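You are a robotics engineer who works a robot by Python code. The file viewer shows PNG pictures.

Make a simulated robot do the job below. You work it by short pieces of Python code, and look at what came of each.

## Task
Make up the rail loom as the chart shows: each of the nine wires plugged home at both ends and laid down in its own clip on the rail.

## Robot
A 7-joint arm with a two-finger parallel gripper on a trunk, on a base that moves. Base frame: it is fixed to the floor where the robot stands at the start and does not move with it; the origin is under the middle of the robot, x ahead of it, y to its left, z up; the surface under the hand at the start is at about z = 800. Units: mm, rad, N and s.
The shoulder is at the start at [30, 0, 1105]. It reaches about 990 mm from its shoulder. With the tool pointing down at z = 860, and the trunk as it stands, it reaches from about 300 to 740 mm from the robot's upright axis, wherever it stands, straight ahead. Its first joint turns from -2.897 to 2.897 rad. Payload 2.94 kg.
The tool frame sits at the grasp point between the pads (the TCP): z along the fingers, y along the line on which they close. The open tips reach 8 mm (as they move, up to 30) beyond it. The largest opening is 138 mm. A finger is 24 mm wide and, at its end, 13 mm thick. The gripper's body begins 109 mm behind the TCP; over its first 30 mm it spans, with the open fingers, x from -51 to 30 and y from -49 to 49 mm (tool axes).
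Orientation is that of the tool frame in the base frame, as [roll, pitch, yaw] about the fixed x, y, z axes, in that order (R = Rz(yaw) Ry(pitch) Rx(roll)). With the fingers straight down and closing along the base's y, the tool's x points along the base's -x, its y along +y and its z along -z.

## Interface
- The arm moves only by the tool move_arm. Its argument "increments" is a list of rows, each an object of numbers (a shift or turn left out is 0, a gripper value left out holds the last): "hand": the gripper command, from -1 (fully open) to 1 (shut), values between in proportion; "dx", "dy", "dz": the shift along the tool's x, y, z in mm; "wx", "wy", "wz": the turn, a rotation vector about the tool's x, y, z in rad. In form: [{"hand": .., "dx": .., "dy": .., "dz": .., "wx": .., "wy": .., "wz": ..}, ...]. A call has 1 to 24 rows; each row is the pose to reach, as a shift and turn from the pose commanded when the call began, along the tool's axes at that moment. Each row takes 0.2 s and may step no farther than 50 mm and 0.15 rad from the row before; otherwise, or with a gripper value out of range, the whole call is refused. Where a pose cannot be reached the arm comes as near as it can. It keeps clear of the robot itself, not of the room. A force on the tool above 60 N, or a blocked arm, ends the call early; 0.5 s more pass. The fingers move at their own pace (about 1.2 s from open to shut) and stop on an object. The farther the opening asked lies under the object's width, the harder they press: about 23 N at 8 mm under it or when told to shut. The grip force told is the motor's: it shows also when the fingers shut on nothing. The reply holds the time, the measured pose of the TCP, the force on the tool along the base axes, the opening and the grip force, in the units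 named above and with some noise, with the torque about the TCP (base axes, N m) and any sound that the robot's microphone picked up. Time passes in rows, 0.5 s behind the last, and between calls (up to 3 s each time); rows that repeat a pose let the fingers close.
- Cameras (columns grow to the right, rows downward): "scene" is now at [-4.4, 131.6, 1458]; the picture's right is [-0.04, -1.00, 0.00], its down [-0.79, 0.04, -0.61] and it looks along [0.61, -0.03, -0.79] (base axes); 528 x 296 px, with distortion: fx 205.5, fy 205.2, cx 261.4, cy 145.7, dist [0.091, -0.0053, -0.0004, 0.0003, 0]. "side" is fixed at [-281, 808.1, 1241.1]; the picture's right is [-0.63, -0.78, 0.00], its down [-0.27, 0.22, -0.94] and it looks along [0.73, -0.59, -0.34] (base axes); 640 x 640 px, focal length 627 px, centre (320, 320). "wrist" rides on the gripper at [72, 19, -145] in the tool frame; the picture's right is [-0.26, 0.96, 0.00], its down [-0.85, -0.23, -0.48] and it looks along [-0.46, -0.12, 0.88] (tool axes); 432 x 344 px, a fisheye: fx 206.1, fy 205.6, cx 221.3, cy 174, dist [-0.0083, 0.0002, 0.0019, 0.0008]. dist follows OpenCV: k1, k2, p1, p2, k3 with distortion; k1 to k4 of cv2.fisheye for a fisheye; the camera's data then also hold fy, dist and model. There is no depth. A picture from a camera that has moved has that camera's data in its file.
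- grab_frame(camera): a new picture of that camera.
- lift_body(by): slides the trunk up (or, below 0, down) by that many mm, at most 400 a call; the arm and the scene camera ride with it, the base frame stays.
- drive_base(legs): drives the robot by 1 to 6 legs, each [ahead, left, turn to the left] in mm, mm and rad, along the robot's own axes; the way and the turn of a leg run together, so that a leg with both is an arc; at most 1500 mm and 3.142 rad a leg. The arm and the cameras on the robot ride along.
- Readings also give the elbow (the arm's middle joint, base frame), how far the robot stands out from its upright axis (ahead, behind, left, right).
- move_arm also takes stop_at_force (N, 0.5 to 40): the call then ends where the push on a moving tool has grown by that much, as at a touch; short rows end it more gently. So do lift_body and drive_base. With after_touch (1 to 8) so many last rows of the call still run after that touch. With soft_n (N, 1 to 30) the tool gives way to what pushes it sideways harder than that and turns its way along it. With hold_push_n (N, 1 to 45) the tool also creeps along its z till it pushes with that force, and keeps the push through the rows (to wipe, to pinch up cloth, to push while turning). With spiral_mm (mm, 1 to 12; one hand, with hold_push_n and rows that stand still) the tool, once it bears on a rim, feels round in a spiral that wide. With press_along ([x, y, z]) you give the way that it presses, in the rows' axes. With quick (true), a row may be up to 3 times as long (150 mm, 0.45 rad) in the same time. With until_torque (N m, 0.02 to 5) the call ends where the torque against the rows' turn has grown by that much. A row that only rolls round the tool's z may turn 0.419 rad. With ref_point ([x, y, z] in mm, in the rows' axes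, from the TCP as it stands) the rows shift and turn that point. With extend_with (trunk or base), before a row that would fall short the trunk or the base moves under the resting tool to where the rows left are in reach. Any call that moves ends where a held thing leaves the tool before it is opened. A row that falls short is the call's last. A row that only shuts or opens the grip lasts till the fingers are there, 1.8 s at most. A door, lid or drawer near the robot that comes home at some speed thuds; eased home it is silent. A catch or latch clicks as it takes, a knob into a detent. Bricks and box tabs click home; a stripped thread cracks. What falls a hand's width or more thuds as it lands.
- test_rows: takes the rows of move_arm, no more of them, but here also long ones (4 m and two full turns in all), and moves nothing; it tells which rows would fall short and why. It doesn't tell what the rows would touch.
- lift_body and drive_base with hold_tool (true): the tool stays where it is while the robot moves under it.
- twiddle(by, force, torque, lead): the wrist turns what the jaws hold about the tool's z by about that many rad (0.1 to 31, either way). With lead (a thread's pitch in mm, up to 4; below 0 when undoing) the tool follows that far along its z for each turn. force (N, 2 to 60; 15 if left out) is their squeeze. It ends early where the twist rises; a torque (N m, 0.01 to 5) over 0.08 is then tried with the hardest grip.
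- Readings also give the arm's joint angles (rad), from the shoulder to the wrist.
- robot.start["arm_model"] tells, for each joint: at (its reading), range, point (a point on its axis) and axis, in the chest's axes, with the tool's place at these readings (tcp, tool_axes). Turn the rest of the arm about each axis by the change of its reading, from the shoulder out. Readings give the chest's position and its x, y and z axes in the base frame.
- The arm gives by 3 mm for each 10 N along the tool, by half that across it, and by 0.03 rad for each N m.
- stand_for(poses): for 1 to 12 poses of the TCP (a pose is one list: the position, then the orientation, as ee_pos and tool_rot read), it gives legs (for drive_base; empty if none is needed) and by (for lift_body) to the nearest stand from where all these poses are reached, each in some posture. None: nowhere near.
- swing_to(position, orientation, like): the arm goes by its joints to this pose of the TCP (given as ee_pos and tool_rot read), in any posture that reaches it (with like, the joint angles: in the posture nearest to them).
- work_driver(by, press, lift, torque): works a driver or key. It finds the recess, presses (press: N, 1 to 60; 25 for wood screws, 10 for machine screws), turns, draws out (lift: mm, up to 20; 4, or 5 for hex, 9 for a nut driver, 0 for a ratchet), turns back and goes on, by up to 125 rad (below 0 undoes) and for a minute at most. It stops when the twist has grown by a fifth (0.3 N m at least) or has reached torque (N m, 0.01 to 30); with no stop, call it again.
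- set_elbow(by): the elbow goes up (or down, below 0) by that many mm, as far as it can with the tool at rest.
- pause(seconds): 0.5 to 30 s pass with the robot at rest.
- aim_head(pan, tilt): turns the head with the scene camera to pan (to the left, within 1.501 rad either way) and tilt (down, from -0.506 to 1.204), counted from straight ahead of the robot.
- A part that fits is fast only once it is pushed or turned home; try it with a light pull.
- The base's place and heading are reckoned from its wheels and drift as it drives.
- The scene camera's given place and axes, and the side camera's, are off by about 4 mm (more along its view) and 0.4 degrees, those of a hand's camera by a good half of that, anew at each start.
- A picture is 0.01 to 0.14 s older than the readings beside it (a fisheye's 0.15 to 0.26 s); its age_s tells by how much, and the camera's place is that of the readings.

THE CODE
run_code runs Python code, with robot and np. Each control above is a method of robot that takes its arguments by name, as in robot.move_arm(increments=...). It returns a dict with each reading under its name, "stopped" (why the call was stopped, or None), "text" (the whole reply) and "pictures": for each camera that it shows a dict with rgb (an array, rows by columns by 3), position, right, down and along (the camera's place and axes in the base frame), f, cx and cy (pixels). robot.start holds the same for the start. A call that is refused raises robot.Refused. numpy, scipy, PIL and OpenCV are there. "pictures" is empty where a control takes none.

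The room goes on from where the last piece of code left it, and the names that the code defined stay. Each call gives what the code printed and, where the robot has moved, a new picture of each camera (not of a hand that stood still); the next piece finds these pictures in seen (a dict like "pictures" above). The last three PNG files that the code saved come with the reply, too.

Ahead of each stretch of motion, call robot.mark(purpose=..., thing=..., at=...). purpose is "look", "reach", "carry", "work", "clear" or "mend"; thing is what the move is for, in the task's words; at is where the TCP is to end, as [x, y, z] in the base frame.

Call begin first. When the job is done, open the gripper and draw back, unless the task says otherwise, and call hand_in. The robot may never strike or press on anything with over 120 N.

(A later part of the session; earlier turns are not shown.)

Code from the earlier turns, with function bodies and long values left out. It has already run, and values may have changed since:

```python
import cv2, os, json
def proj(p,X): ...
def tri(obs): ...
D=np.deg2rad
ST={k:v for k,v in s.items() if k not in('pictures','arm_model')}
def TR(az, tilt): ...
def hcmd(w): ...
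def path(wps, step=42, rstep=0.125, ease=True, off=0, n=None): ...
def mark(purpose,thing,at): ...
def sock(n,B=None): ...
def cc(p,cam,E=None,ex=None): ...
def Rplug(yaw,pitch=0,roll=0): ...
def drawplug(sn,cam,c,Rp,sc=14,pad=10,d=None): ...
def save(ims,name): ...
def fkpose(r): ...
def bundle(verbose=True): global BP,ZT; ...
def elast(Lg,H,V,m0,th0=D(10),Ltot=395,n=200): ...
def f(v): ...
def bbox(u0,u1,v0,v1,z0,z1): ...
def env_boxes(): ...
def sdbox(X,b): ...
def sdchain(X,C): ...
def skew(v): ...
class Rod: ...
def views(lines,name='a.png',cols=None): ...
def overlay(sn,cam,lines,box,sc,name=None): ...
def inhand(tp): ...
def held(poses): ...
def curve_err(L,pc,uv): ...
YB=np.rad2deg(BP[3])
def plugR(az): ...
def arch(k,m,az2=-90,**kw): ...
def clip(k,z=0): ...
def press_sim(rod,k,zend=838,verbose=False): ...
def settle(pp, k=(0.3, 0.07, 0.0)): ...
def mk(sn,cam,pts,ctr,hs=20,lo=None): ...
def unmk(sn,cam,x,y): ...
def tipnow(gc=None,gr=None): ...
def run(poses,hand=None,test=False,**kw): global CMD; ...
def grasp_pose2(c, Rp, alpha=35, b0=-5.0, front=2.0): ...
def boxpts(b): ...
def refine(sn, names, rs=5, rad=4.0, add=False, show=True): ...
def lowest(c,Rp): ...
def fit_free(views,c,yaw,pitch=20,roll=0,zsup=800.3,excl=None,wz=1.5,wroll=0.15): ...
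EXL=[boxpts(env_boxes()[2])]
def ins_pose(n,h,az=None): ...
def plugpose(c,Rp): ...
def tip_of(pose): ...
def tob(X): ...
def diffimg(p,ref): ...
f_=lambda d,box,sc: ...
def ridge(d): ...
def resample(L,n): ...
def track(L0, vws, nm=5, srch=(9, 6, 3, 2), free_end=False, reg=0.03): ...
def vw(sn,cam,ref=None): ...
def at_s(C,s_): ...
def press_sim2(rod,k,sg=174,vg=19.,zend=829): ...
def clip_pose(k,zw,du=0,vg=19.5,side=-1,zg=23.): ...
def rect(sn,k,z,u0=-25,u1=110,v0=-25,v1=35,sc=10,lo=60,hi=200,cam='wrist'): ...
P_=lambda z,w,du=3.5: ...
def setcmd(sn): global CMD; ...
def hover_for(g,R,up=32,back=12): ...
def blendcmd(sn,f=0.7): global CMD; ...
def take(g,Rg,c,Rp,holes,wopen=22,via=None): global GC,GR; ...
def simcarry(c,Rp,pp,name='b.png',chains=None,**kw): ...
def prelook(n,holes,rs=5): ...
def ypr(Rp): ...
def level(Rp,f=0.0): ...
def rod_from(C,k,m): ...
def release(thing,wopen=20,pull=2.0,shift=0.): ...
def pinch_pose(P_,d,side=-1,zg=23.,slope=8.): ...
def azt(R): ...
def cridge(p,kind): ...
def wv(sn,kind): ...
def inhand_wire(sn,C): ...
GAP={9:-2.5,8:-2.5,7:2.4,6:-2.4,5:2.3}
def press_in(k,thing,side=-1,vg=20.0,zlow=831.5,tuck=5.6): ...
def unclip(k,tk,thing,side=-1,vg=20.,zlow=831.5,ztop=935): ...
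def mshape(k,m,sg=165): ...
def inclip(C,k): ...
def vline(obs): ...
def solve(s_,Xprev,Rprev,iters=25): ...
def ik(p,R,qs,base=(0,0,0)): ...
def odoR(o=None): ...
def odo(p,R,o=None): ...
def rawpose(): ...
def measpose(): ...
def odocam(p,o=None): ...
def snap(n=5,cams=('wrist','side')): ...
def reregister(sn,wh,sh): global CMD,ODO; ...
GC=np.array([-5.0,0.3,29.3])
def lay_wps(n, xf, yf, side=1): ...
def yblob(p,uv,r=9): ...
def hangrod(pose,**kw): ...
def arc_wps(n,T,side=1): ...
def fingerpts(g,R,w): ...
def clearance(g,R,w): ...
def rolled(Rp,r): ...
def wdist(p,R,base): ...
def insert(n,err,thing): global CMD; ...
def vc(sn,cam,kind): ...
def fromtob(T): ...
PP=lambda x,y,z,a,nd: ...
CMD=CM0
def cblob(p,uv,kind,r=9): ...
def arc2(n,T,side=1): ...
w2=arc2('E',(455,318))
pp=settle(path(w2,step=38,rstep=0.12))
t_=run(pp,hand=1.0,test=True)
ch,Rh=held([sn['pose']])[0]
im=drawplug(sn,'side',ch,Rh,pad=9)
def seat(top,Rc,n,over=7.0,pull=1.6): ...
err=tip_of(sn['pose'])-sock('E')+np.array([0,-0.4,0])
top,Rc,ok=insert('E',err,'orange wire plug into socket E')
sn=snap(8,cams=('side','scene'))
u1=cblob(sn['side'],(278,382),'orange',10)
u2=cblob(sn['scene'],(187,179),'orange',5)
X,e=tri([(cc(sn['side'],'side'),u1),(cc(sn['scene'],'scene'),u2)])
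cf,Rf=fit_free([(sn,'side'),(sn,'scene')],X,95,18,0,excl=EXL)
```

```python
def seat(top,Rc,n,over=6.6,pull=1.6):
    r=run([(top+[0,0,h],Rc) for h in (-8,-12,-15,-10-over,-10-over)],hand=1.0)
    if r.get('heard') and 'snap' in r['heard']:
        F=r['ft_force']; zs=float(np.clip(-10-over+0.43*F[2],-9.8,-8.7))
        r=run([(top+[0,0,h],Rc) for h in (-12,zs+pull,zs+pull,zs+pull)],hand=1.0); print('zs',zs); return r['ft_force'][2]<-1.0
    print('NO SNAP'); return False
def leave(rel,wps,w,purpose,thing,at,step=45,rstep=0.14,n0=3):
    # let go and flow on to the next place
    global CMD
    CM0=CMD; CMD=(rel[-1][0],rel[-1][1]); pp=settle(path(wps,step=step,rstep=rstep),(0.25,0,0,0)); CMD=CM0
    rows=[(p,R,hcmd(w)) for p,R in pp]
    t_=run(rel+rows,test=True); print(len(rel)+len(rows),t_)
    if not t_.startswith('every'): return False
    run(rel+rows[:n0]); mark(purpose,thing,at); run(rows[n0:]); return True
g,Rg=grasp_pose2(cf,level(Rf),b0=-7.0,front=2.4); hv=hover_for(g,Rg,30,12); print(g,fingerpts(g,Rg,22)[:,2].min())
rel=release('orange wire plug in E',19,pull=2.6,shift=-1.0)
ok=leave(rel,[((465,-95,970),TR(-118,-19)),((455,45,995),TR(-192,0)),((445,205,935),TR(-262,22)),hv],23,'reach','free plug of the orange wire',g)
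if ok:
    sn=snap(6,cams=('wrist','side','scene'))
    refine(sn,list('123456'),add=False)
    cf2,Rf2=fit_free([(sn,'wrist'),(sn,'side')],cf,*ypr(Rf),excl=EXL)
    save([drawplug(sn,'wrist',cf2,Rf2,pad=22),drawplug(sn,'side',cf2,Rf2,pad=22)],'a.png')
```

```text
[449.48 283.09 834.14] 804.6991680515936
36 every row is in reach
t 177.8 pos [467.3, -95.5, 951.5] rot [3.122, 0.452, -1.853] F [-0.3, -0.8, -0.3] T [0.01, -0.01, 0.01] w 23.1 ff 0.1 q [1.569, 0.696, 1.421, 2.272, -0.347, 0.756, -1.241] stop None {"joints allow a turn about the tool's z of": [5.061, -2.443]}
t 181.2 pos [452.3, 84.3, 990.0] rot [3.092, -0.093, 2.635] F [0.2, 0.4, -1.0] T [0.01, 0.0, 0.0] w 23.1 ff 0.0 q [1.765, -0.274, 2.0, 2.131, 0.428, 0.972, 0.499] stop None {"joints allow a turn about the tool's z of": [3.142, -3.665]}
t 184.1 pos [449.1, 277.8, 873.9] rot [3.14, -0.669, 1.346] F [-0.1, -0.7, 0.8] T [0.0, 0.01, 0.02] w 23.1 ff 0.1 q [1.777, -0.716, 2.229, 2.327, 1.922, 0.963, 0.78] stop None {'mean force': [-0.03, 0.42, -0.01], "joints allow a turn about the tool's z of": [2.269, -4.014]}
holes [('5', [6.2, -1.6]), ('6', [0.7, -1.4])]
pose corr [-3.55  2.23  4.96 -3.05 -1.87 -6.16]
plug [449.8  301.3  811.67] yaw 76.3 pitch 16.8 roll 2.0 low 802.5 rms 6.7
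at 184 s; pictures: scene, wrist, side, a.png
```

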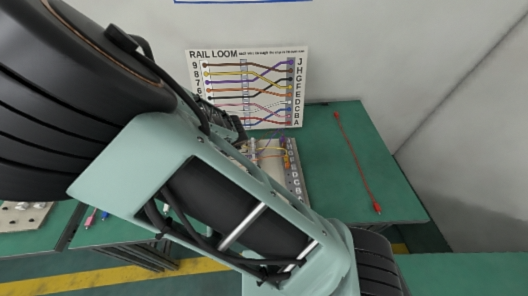

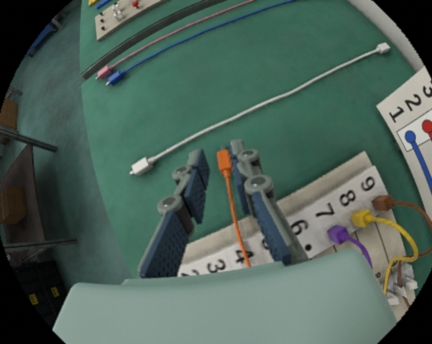

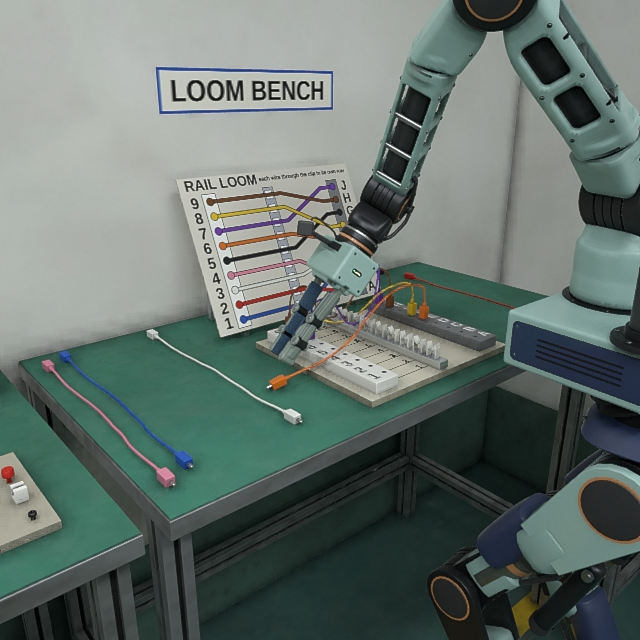

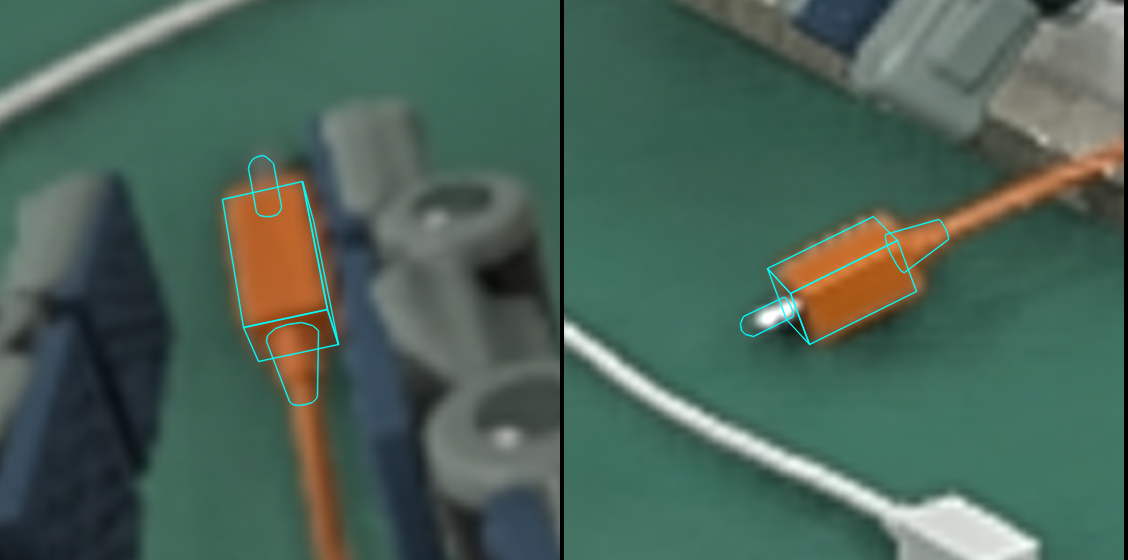

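```python
refine(sn,list('6'),add=False)
cf2,Rf2=fit_free([(sn,'wrist'),(sn,'side')],cf,*ypr(Rf),excl=EXL)
save([drawplug(sn,'wrist',cf2,Rf2,pad=22),drawplug(sn,'side',cf2,Rf2,pad=22)],'b.png')
if np.linalg.norm(cf2-cf)<2.5:
    blendcmd(sn); cf,Rf=cf2,Rf2; Rp=level(Rf)
    g,Rg=grasp_pose2(cf,Rp,b0=-7.0,front=2.4)
    sn=take(g,Rg,cf,Rp,None,wopen=23)
    save([drawplug(sn,'wrist',*held([sn['pose']])[0],pad=14),drawplug(sn,'side',*held([sn['pose']])[0],pad=20)],'a.png')
```

```text
holes [('6', [0.7, -1.4])]
pose corr [-1.03 -0.8   0.1  -0.33  0.3  -1.04]
plug [452.65 298.   809.97] yaw 75.9 pitch 17.1 roll -1.6 low 800.8 rms 5.5
t 186.0 pos [448.0, 284.8, 834.6] rot [3.141, -0.664, 1.333] F [1.2, 0.4, -0.6] T [0.02, 0.03, 0.04] w 13.2 ff 23.1 q [1.772, -0.871, 2.251, 2.3, 2.058, 1.042, 0.747] stop None {"joints allow a turn about the tool's z of": [2.269, -4.014]}
pose-cmd [-1.34  0.72  0.38]
GC [-3.94  1.06 28.02] alpha 34.9182059475388
at 186 s; pictures: scene, wrist, side, b.png, a.png
```

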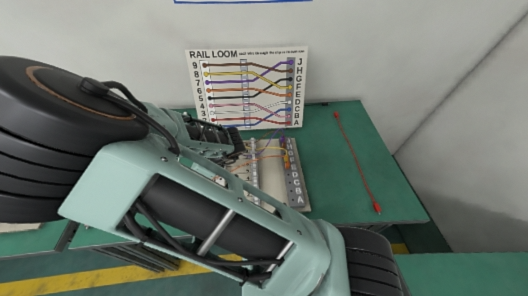

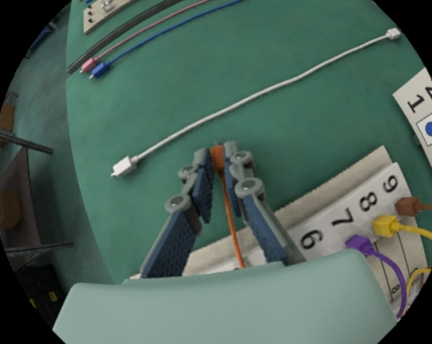

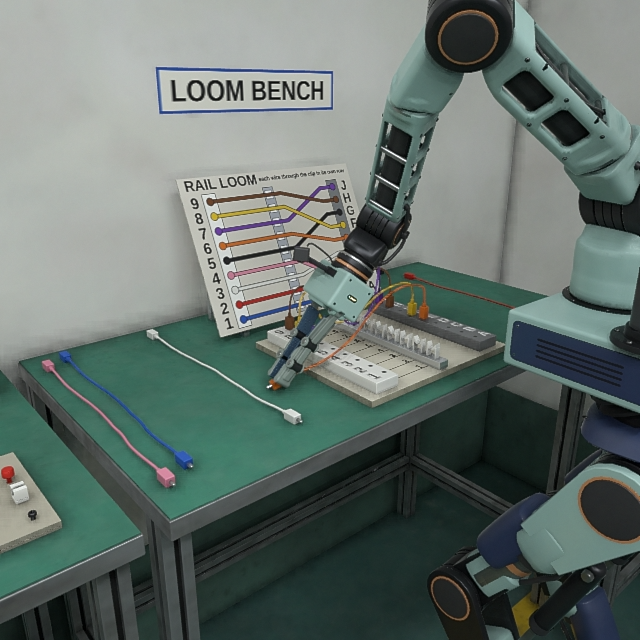

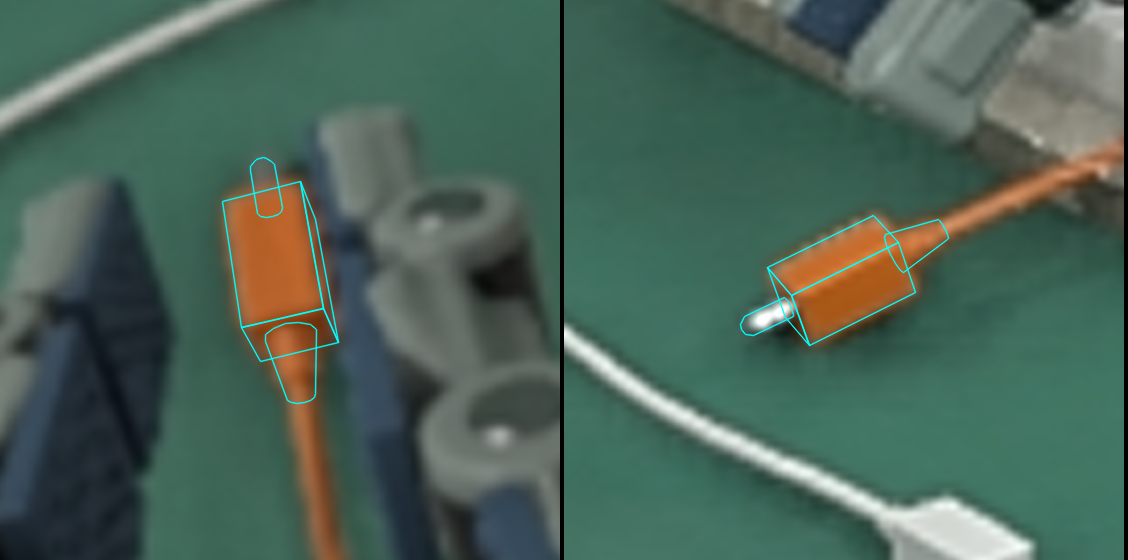

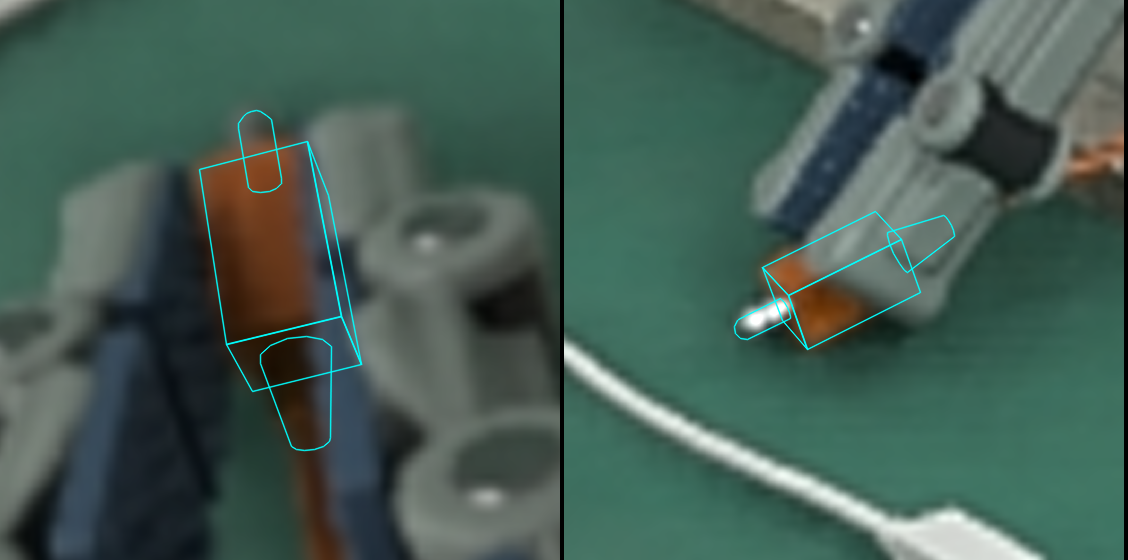

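```python
GC[1]=0.1; GC[0]+=0.25
wps=[plugpose((455,288,848),Rplug(D(80),D(30),0)),plugpose((470,240,895),Rplug(D(86),D(60),0)),ins_pose(6,38),ins_pose(6,14.5)]
pp=settle(path(wps,step=35,rstep=0.12))
t_=run(pp,hand=1.0,test=True); print(len(pp),t_)
if t_.startswith('every'):
    mark('carry','orange wire plug to socket 6',wps[-1][0])
    run(pp,hand=1.0)
    sn,err=prelook(6,list('23456'))
```

```text
15 every row is in reach
t 189.3 pos [492.4, 196.6, 879.0] rot [-3.141, 0.61, 1.596] F [0.3, -0.5, -0.1] T [0.0, -0.01, 0.0] w 13.2 ff 22.9 q [1.611, -1.229, 1.967, 1.52, 0.562, 1.353, 1.878] stop None {"joints allow a turn about the tool's z of": [1.222, -5.236]}
holes [('2', [0.0, -0.0]), ('3', [0.1, -0.0]), ('4', [0.0, -0.0]), ('5', [0.2, 0.1]), ('6', [0.2, 0.3])]
pose corr [-0.06  0.12 -0.15  0.04  1.21  1.02]
tip-sock seen [ 1.4  -1.04  4.16] cmd [0.  0.  4.5] read [ 1.49 -1.16  4.31]
at 189 s; pictures: scene, wrist, side, a.png
```

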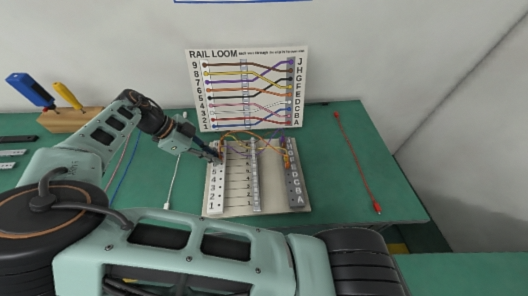

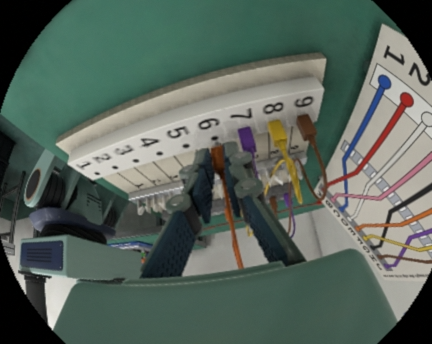

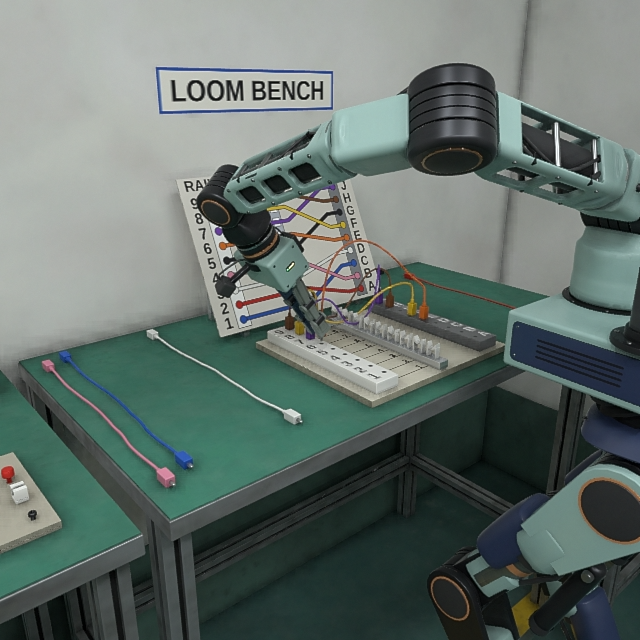

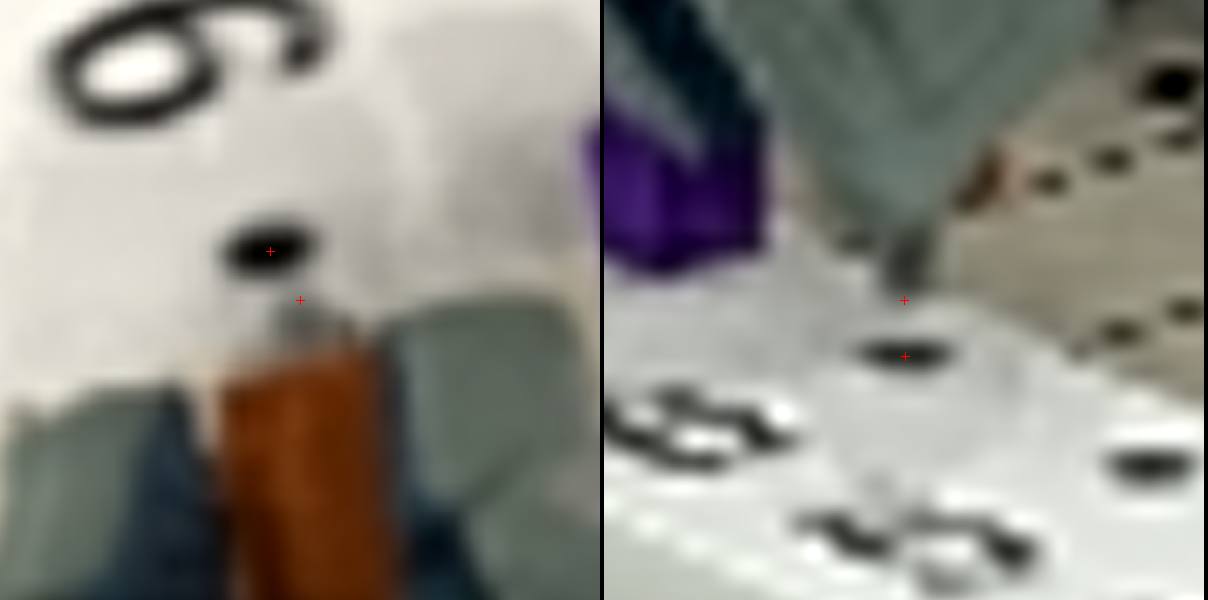

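```python
top,Rc,ok=insert(6,err+np.array([0,-0.15,0]),'orange wire plug into socket 6')
if ok: print(seat(top,Rc,6))
sn=snap(8,cams=('wrist','side','scene')); refine(sn,list('2345'))
A1=resample(arch(6,'E').nodes(),60)[0]
Cb=track(A1,[vw(sn,'side'),vc(sn,'scene','orange'),wv(sn,'orange')],nm=5,srch=(12,9,7,5,3,2))
Cb=track(Cb,[vw(sn,'side'),vc(sn,'scene','orange'),wv(sn,'orange')],nm=9,srch=(3,2,2))
save([overlay(sn,'side',[Cb],(270,220,450,360),4),overlay(sn,'scene',[Cb],(200,110,320,200),5),overlay(sn,'wrist',[Cb],(170,140,290,290),4)],'a.png')
for s_ in (100,140,150,160,170,180,200,250,300,350): P,d=at_s(Cb,s_); print(s_,tob(P),d)
```

```text
t 190.5 pos [491.6, 198.9, 872.2] rot [3.137, 0.614, 1.595] F [0.5, -1.6, 4.0] T [-0.1, -0.01, 0.01] w 13.2 ff 23.0 q [1.614, -1.232, 1.99, 1.517, 0.555, 1.339, 1.897] stop None {"joints allow a turn about the tool's z of": [1.222, -5.236]}
depth (read) 2.6
t 191.7 pos [491.1, 197.9, 865.7] rot [3.138, 0.621, 1.592] F [-1.2, 0.0, 18.1] T [-0.28, 0.04, -0.02] w 13.2 ff 23.1 q [1.62, -1.25, 1.997, 1.506, 0.56, 1.337, 1.902] stop None {"joints allow a turn about the tool's z of": [1.222, -5.236], 'heard': 'snap'}
t 192.6 pos [491.1, 197.4, 866.0] rot [3.139, 0.609, 1.595] F [1.2, 0.5, -5.2] T [0.08, -0.03, -0.01] w 13.2 ff 22.5 q [1.614, -1.237, 1.993, 1.524, 0.565, 1.328, 1.894] stop None {'mean force': [0.63, -0.62, -4.49], "joints allow a turn about the tool's z of": [1.222, -5.236]}
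zs -8.817
True
holes [('2', [0.1, 0.2]), ('3', [0.2, 0.3]), ('4', [0.3, 0.3]), ('5', [0.2, 0.4])]
pose corr [-0.17  0.18 -0.38  0.09  0.56  0.59]
length 394 top 991, med res 0.08
length 396 top 992, med res 0.08
100 [150.15  97.54 952.88] [ 0.06 -0.45  0.89]
140 [151.    71.32 982.36] [ 0.01 -0.86  0.51]
150 [150.84  62.36 986.79] [ 0.   -0.93  0.37]
160 [150.68  52.82 989.77] [ 0.01 -0.97  0.23]
170 [150.54  42.95 991.32] [ 0.01 -1.    0.08]
180 [150.3   32.96 991.49] [-0.01 -1.   -0.05]
200 [148.55  13.39 988.03] [-0.13 -0.95 -0.29]
250 [135.1  -28.59 965.07] [-0.25 -0.77 -0.59]
300 [127.51 -65.77 932.64] [-0.09 -0.77 -0.63]
350 [ 121.2  -102.9   899.98] [-0.09 -0.59 -0.8 ]
at 193 s; pictures: scene, wrist, side, a.png
```

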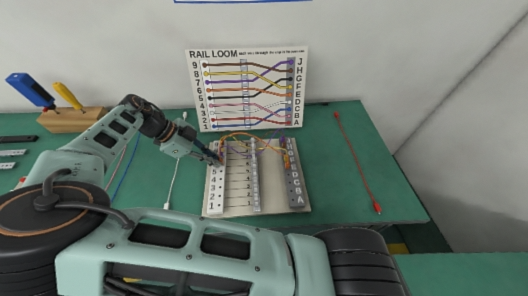

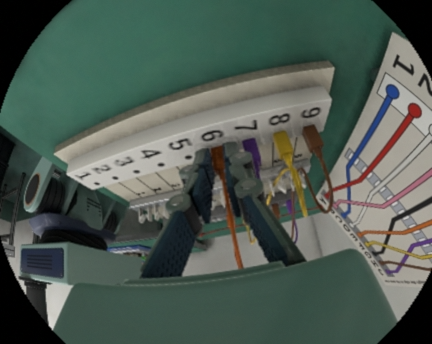

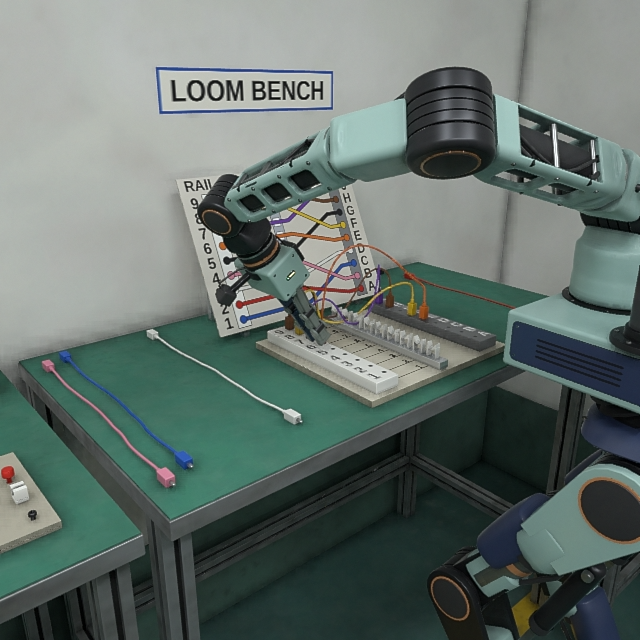

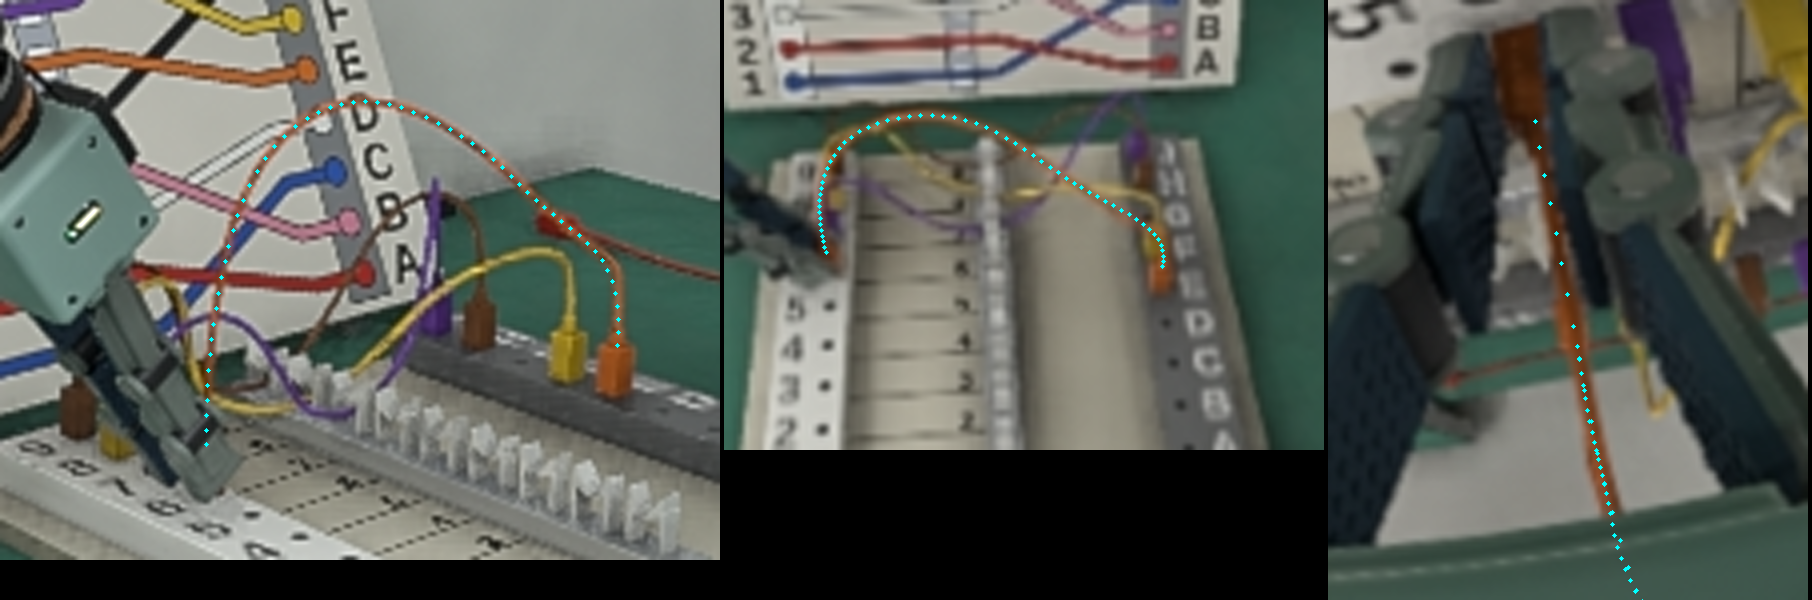

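```python
SG=166
P,d=at_s(Cb,SG); gp,Rp_=pinch_pose(P,d); hvp=(gp+[0,0,24],Rp_); print(gp)
rel=release('orange wire plug in socket 6',19,pull=1.6,shift=-1.0)
ok=leave(rel,[((488,222,995),TR(132,-22)),((490,172,1050),TR(205,-5)),hvp],20,'reach','orange wire, near its middle',gp)
if ok:
    sn=snap(8,cams=('wrist','side','scene')); refine(sn,list('ABCDG'))
    Cb2=track(Cb,[vw(sn,'side'),vc(sn,'scene','orange'),wv(sn,'orange')],nm=7,srch=(6,4,3,2))
    save([overlay(sn,'side',[Cb2],(270,210,450,360),4),overlay(sn,'wrist',[Cb2],(130,60,330,260),3)],'a.png')
    print(at_s(Cb,SG),at_s(Cb2,SG))
```

```text
[ 493.41  117.08 1012.97]
33 every row is in reach
t 194.7 pos [487.9, 220.1, 954.5] rot [-3.119, 0.503, 1.932] F [-0.2, -0.1, 0.0] T [0.0, -0.04, 0.02] w 19.0 ff 0.0 q [1.489, -1.005, 1.923, 1.625, 0.457, 1.246, 1.62] stop None {"joints allow a turn about the tool's z of": [1.745, -5.061]}
t 197.8 pos [491.8, 169.9, 1050.0] rot [-3.135, 0.069, -2.654] F [-0.9, -0.6, 0.8] T [-0.05, 0.01, 0.02] w 19.0 ff 0.2 q [1.733, -0.291, 2.168, 1.869, 0.271, 1.051, -0.154] stop None {"joints allow a turn about the tool's z of": [3.84, -2.967]}
t 200.2 pos [496.5, 116.9, 1036.3] rot [3.14, -0.283, -1.564] F [0.3, 0.5, -0.7] T [0.02, -0.01, -0.01] w 19.0 ff 0.1 q [1.758, -0.456, 2.15, 1.787, 0.126, 1.215, -1.211] stop None {'mean force': [-0.12, 0.02, 0.29], "joints allow a turn about the tool's z of": [5.061, -1.92]}
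holes [('A', [0.3, 0.3]), ('B', [0.2, 0.1]), ('C', [0.2, 0.0]), ('D', [0.2, 0.1]), ('G', [0.1, -0.3])]
pose corr [ 0.05  0.01 -0.05  0.06  0.65  2.34]
length 394 top 991, med res 0.04
(array([493.47, 110.71, 990.87]), array([ 0.01, -0.99,  0.14])) (array([494.16, 108.85, 990.73]), array([-0.04, -0.99,  0.13]))
at 200 s; pictures: scene, wrist, side, a.png
```

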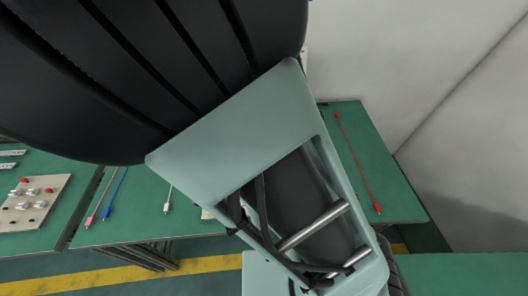

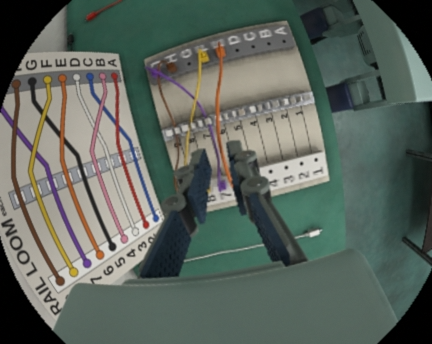

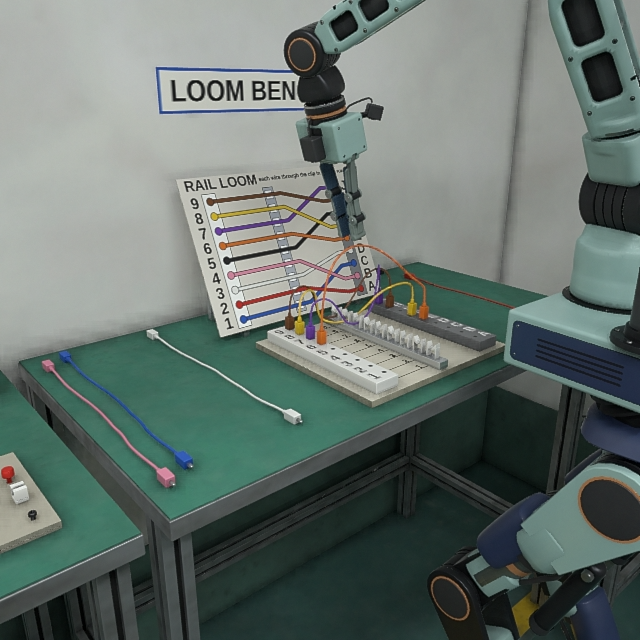

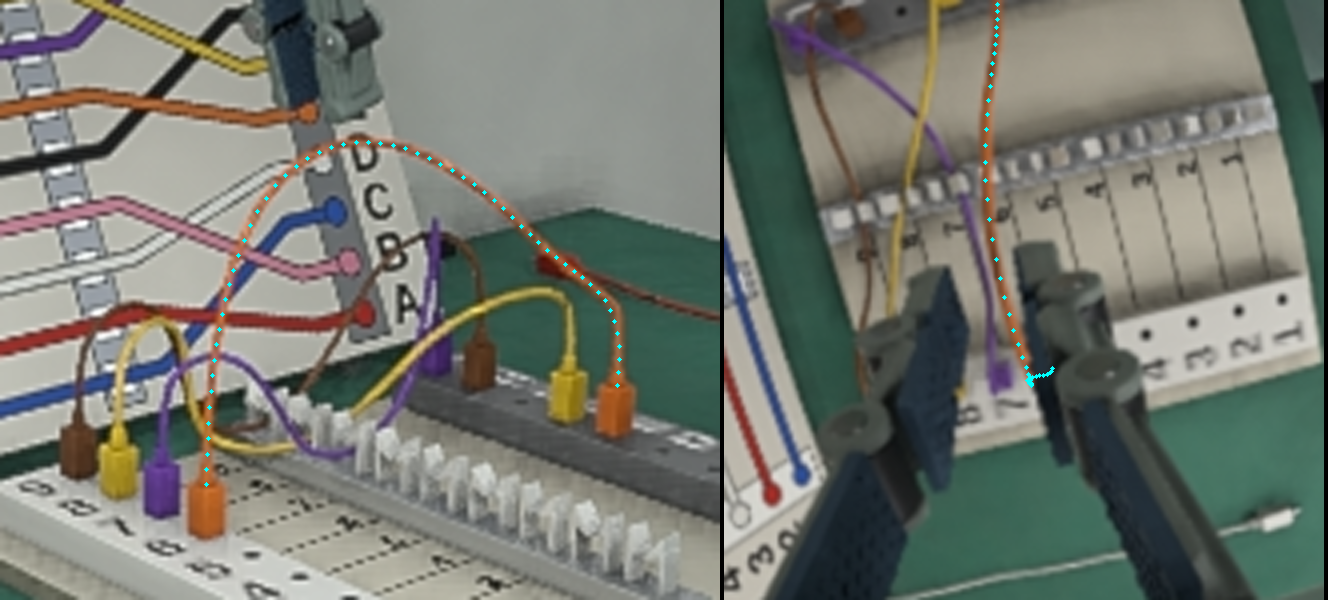

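```python
def pinch_carry(sn,C,sg,k,name,w=19,holes='12345',via=(0,27),vg=20.3):
    blendcmd(sn)
    P,d=at_s(C,sg); gp,Rp_=pinch_pose(P,d)
    pp=settle(path([(gp,Rp_)],step=14),(0.2,0.0))
    run([(p,R,hcmd(w)) for p,R in pp]+[(gp,Rp_,1.0)])
    if not 1.0<ST['width']<5: print('no wire'); return None
    w1=clip_pose(k,925,du=GAP[k]+via[0],vg=via[1]); w2=clip_pose(k,858,du=GAP[k],vg=vg)
    pp=settle(path([w1,w2],step=26,rstep=0.12))
    mark('carry','%s wire to clip %d'%(name,k),w2[0])
    run(pp,hand=1.0)
    sn=snap(8,cams=('wrist','side','scene')); refine(sn,list(holes),rs=4,rad=3)
    print('pose-cmd',tob(sn['pose'][0])-tob(CMD[0]))
    save([rect(sn,k,850,u0=-45,u1=50),wirecheck(sn,'side',24)],'a.png'); return sn
def wirecheck(sn,cam,hs):
    p_,R_=sn['pose']; im=mk(sn,cam,[p_+R_@np.array([x,y,28]) for x in (-12,12) for y in (14.6,1.6)],p_+R_@np.array([0,0,22]),hs); Mx=sn['Mx_'+cam]
    for x in (-30,-20,-12,12,20,30):
        u=proj(cc(sn[cam],cam),p_+R_@np.array([x,0,23]))[0]@Mx[:,:2].T+Mx[:,2]; cv2.circle(im,(int(u[0]),int(u[1])),3,(0,255,255),-1)
    return im
sn=pinch_carry(sn,Cb2,SG-1,6,'orange',holes='1234ABCD')
```

```text
t 202.0 pos [494.1, 116.1, 1012.4] rot [3.136, -0.284, -1.601] F [0.8, 0.2, 0.9] T [-0.03, 0.0, 0.0] w 3.0 ff 23.3 q [1.778, -0.501, 2.161, 1.812, 0.169, 1.173, -1.199] stop None {"joints allow a turn about the tool's z of": [4.887, -1.92]}
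t 204.2 pos [492.3, 85.4, 881.2] rot [3.138, 0.002, -1.545] F [0.5, -0.8, -0.6] T [0.01, 0.02, 0.03] w 3.0 ff 22.4 q [2.011, -0.586, 2.253, 2.119, 0.684, 0.752, -1.801] stop None {"joints allow a turn about the tool's z of": [5.236, -1.396]}
holes [('1', [-0.5, 0.9]), ('2', [-0.6, 1.0]), ('4', [-0.9, 0.9])]
pose corr [-1.09 -0.52 -0.51 -0.55 -0.31  1.26]
pose-cmd [-0.55  0.73 -0.31]
at 204 s; pictures: scene, wrist, side, a.png
```

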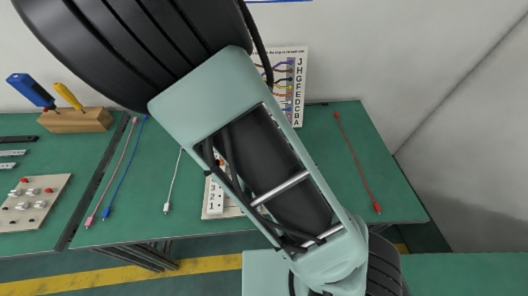

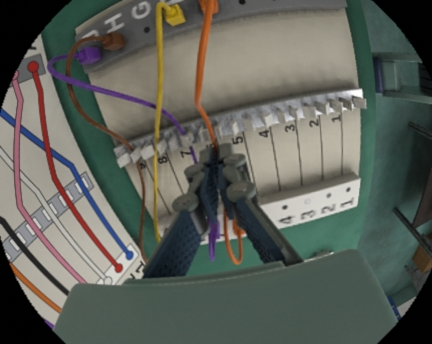

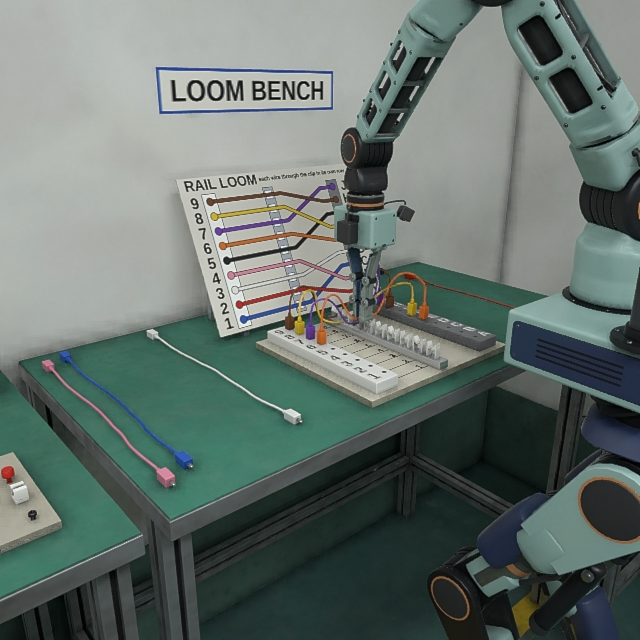

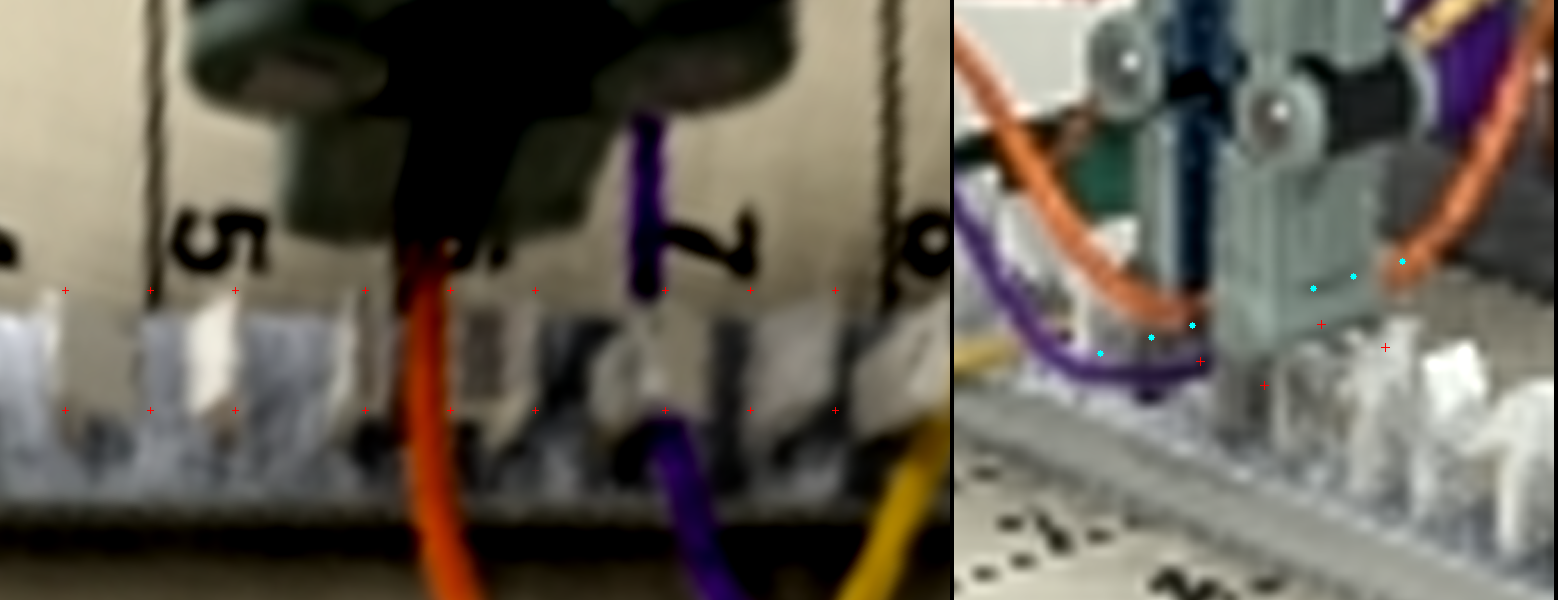

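```python
blendcmd(sn,0.8)
sn,tk=press_in(6,'orange wire into clip 6',zlow=831.0,tuck=4.8)
refine(sn,list('1234'),rs=4,rad=3)
save([rect(sn,6,840,u0=-45,u1=50),wirecheck(sn,'side',30)],'a.png')
```

```text
t 206.8 pos [500.5, 82.7, 854.0] rot [3.138, 0.002, -1.546] F [0.9, 0.1, -0.5] T [0.01, 0.01, -0.02] w 3.0 ff 22.4 q [2.035, -0.679, 2.26, 2.105, 0.805, 0.742, -1.902] stop None {'mean force': [-0.3, -0.07, 0.52], "joints allow a turn about the tool's z of": [5.236, -1.222]}
holes [('1', [-0.9, 0.1]), ('2', [-0.9, 0.0]), ('4', [-1.6, 0.0])]
pose corr [-1.56  0.58 -0.03  0.09 -0.4   0.54]
at 207 s; pictures: scene, wrist, side, a.png
```

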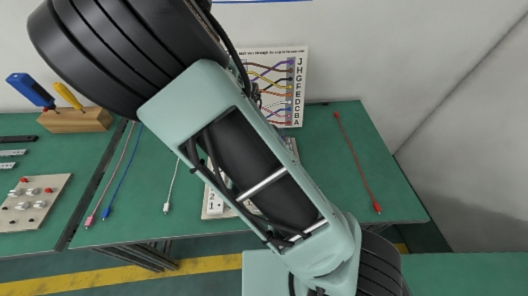

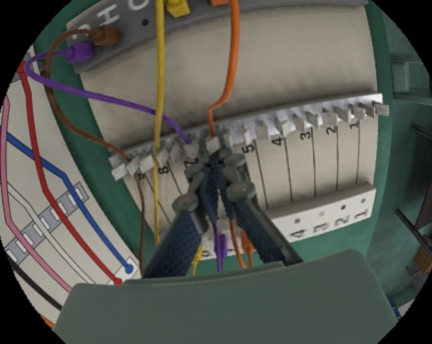

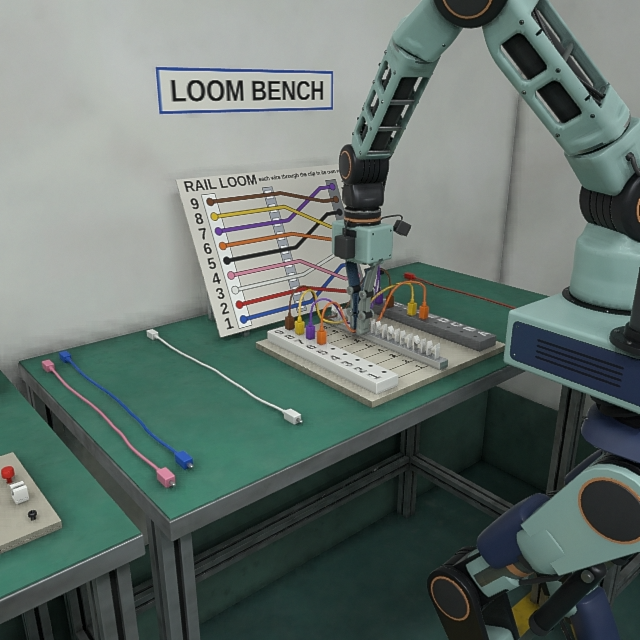

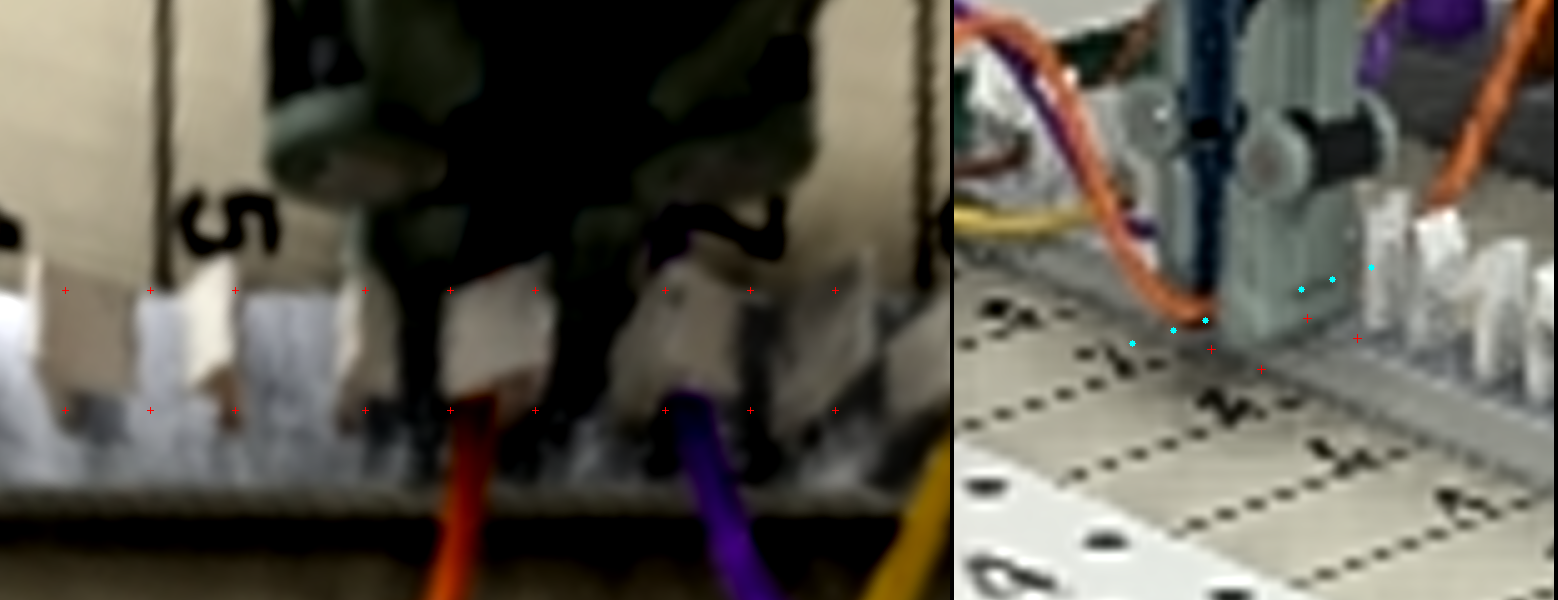

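```python
sn=unclip(6,tk,'orange wire in clip 6')
refine(sn,list('1234ABCD'),rs=4,rad=3)
Cm=track(mshape(6,'E',165),[vw(sn,'side'),wv(sn,'orange')],nm=9,srch=(12,8,5,3,2))
inclip(Cm,6)
save([rect(sn,6,840,u0=-20,u1=110),overlay(sn,'side',[Cm],(270,250,440,360),4)],'a.png')
overlay(sn,'wrist',[Cm],(120,0,330,230),4,'b.png');
```

```text
t 209.3 pos [495.2, 83.8, 957.3] rot [-3.14, -0.006, -1.545] F [0.1, -0.6, 0.6] T [-0.01, 0.0, -0.01] w 18.0 ff 0.1 q [1.815, -0.497, 2.004, 2.056, 0.56, 0.941, -1.709] stop None {"joints allow a turn about the tool's z of": [5.236, -1.571]}
holes [('1', [-0.3, 0.0]), ('3', [-0.5, 0.0]), ('4', [-0.4, -0.1]), ('A', [0.1, 0.4]), ('B', [0.1, 0.5]), ('C', [0.1, 0.6]), ('D', [0.1, 0.5])]
pose corr [-0.15 -0.39  0.87  0.75  0.06  2.13]
length 406 top 907, med res 0.11
clip 6 (du,z) at v=+5,0,-5: [(8.8, 826.4), (9.7, 826.6), (11.5, 827.3)]
at 209 s; pictures: scene, wrist, side, a.png, b.png
```

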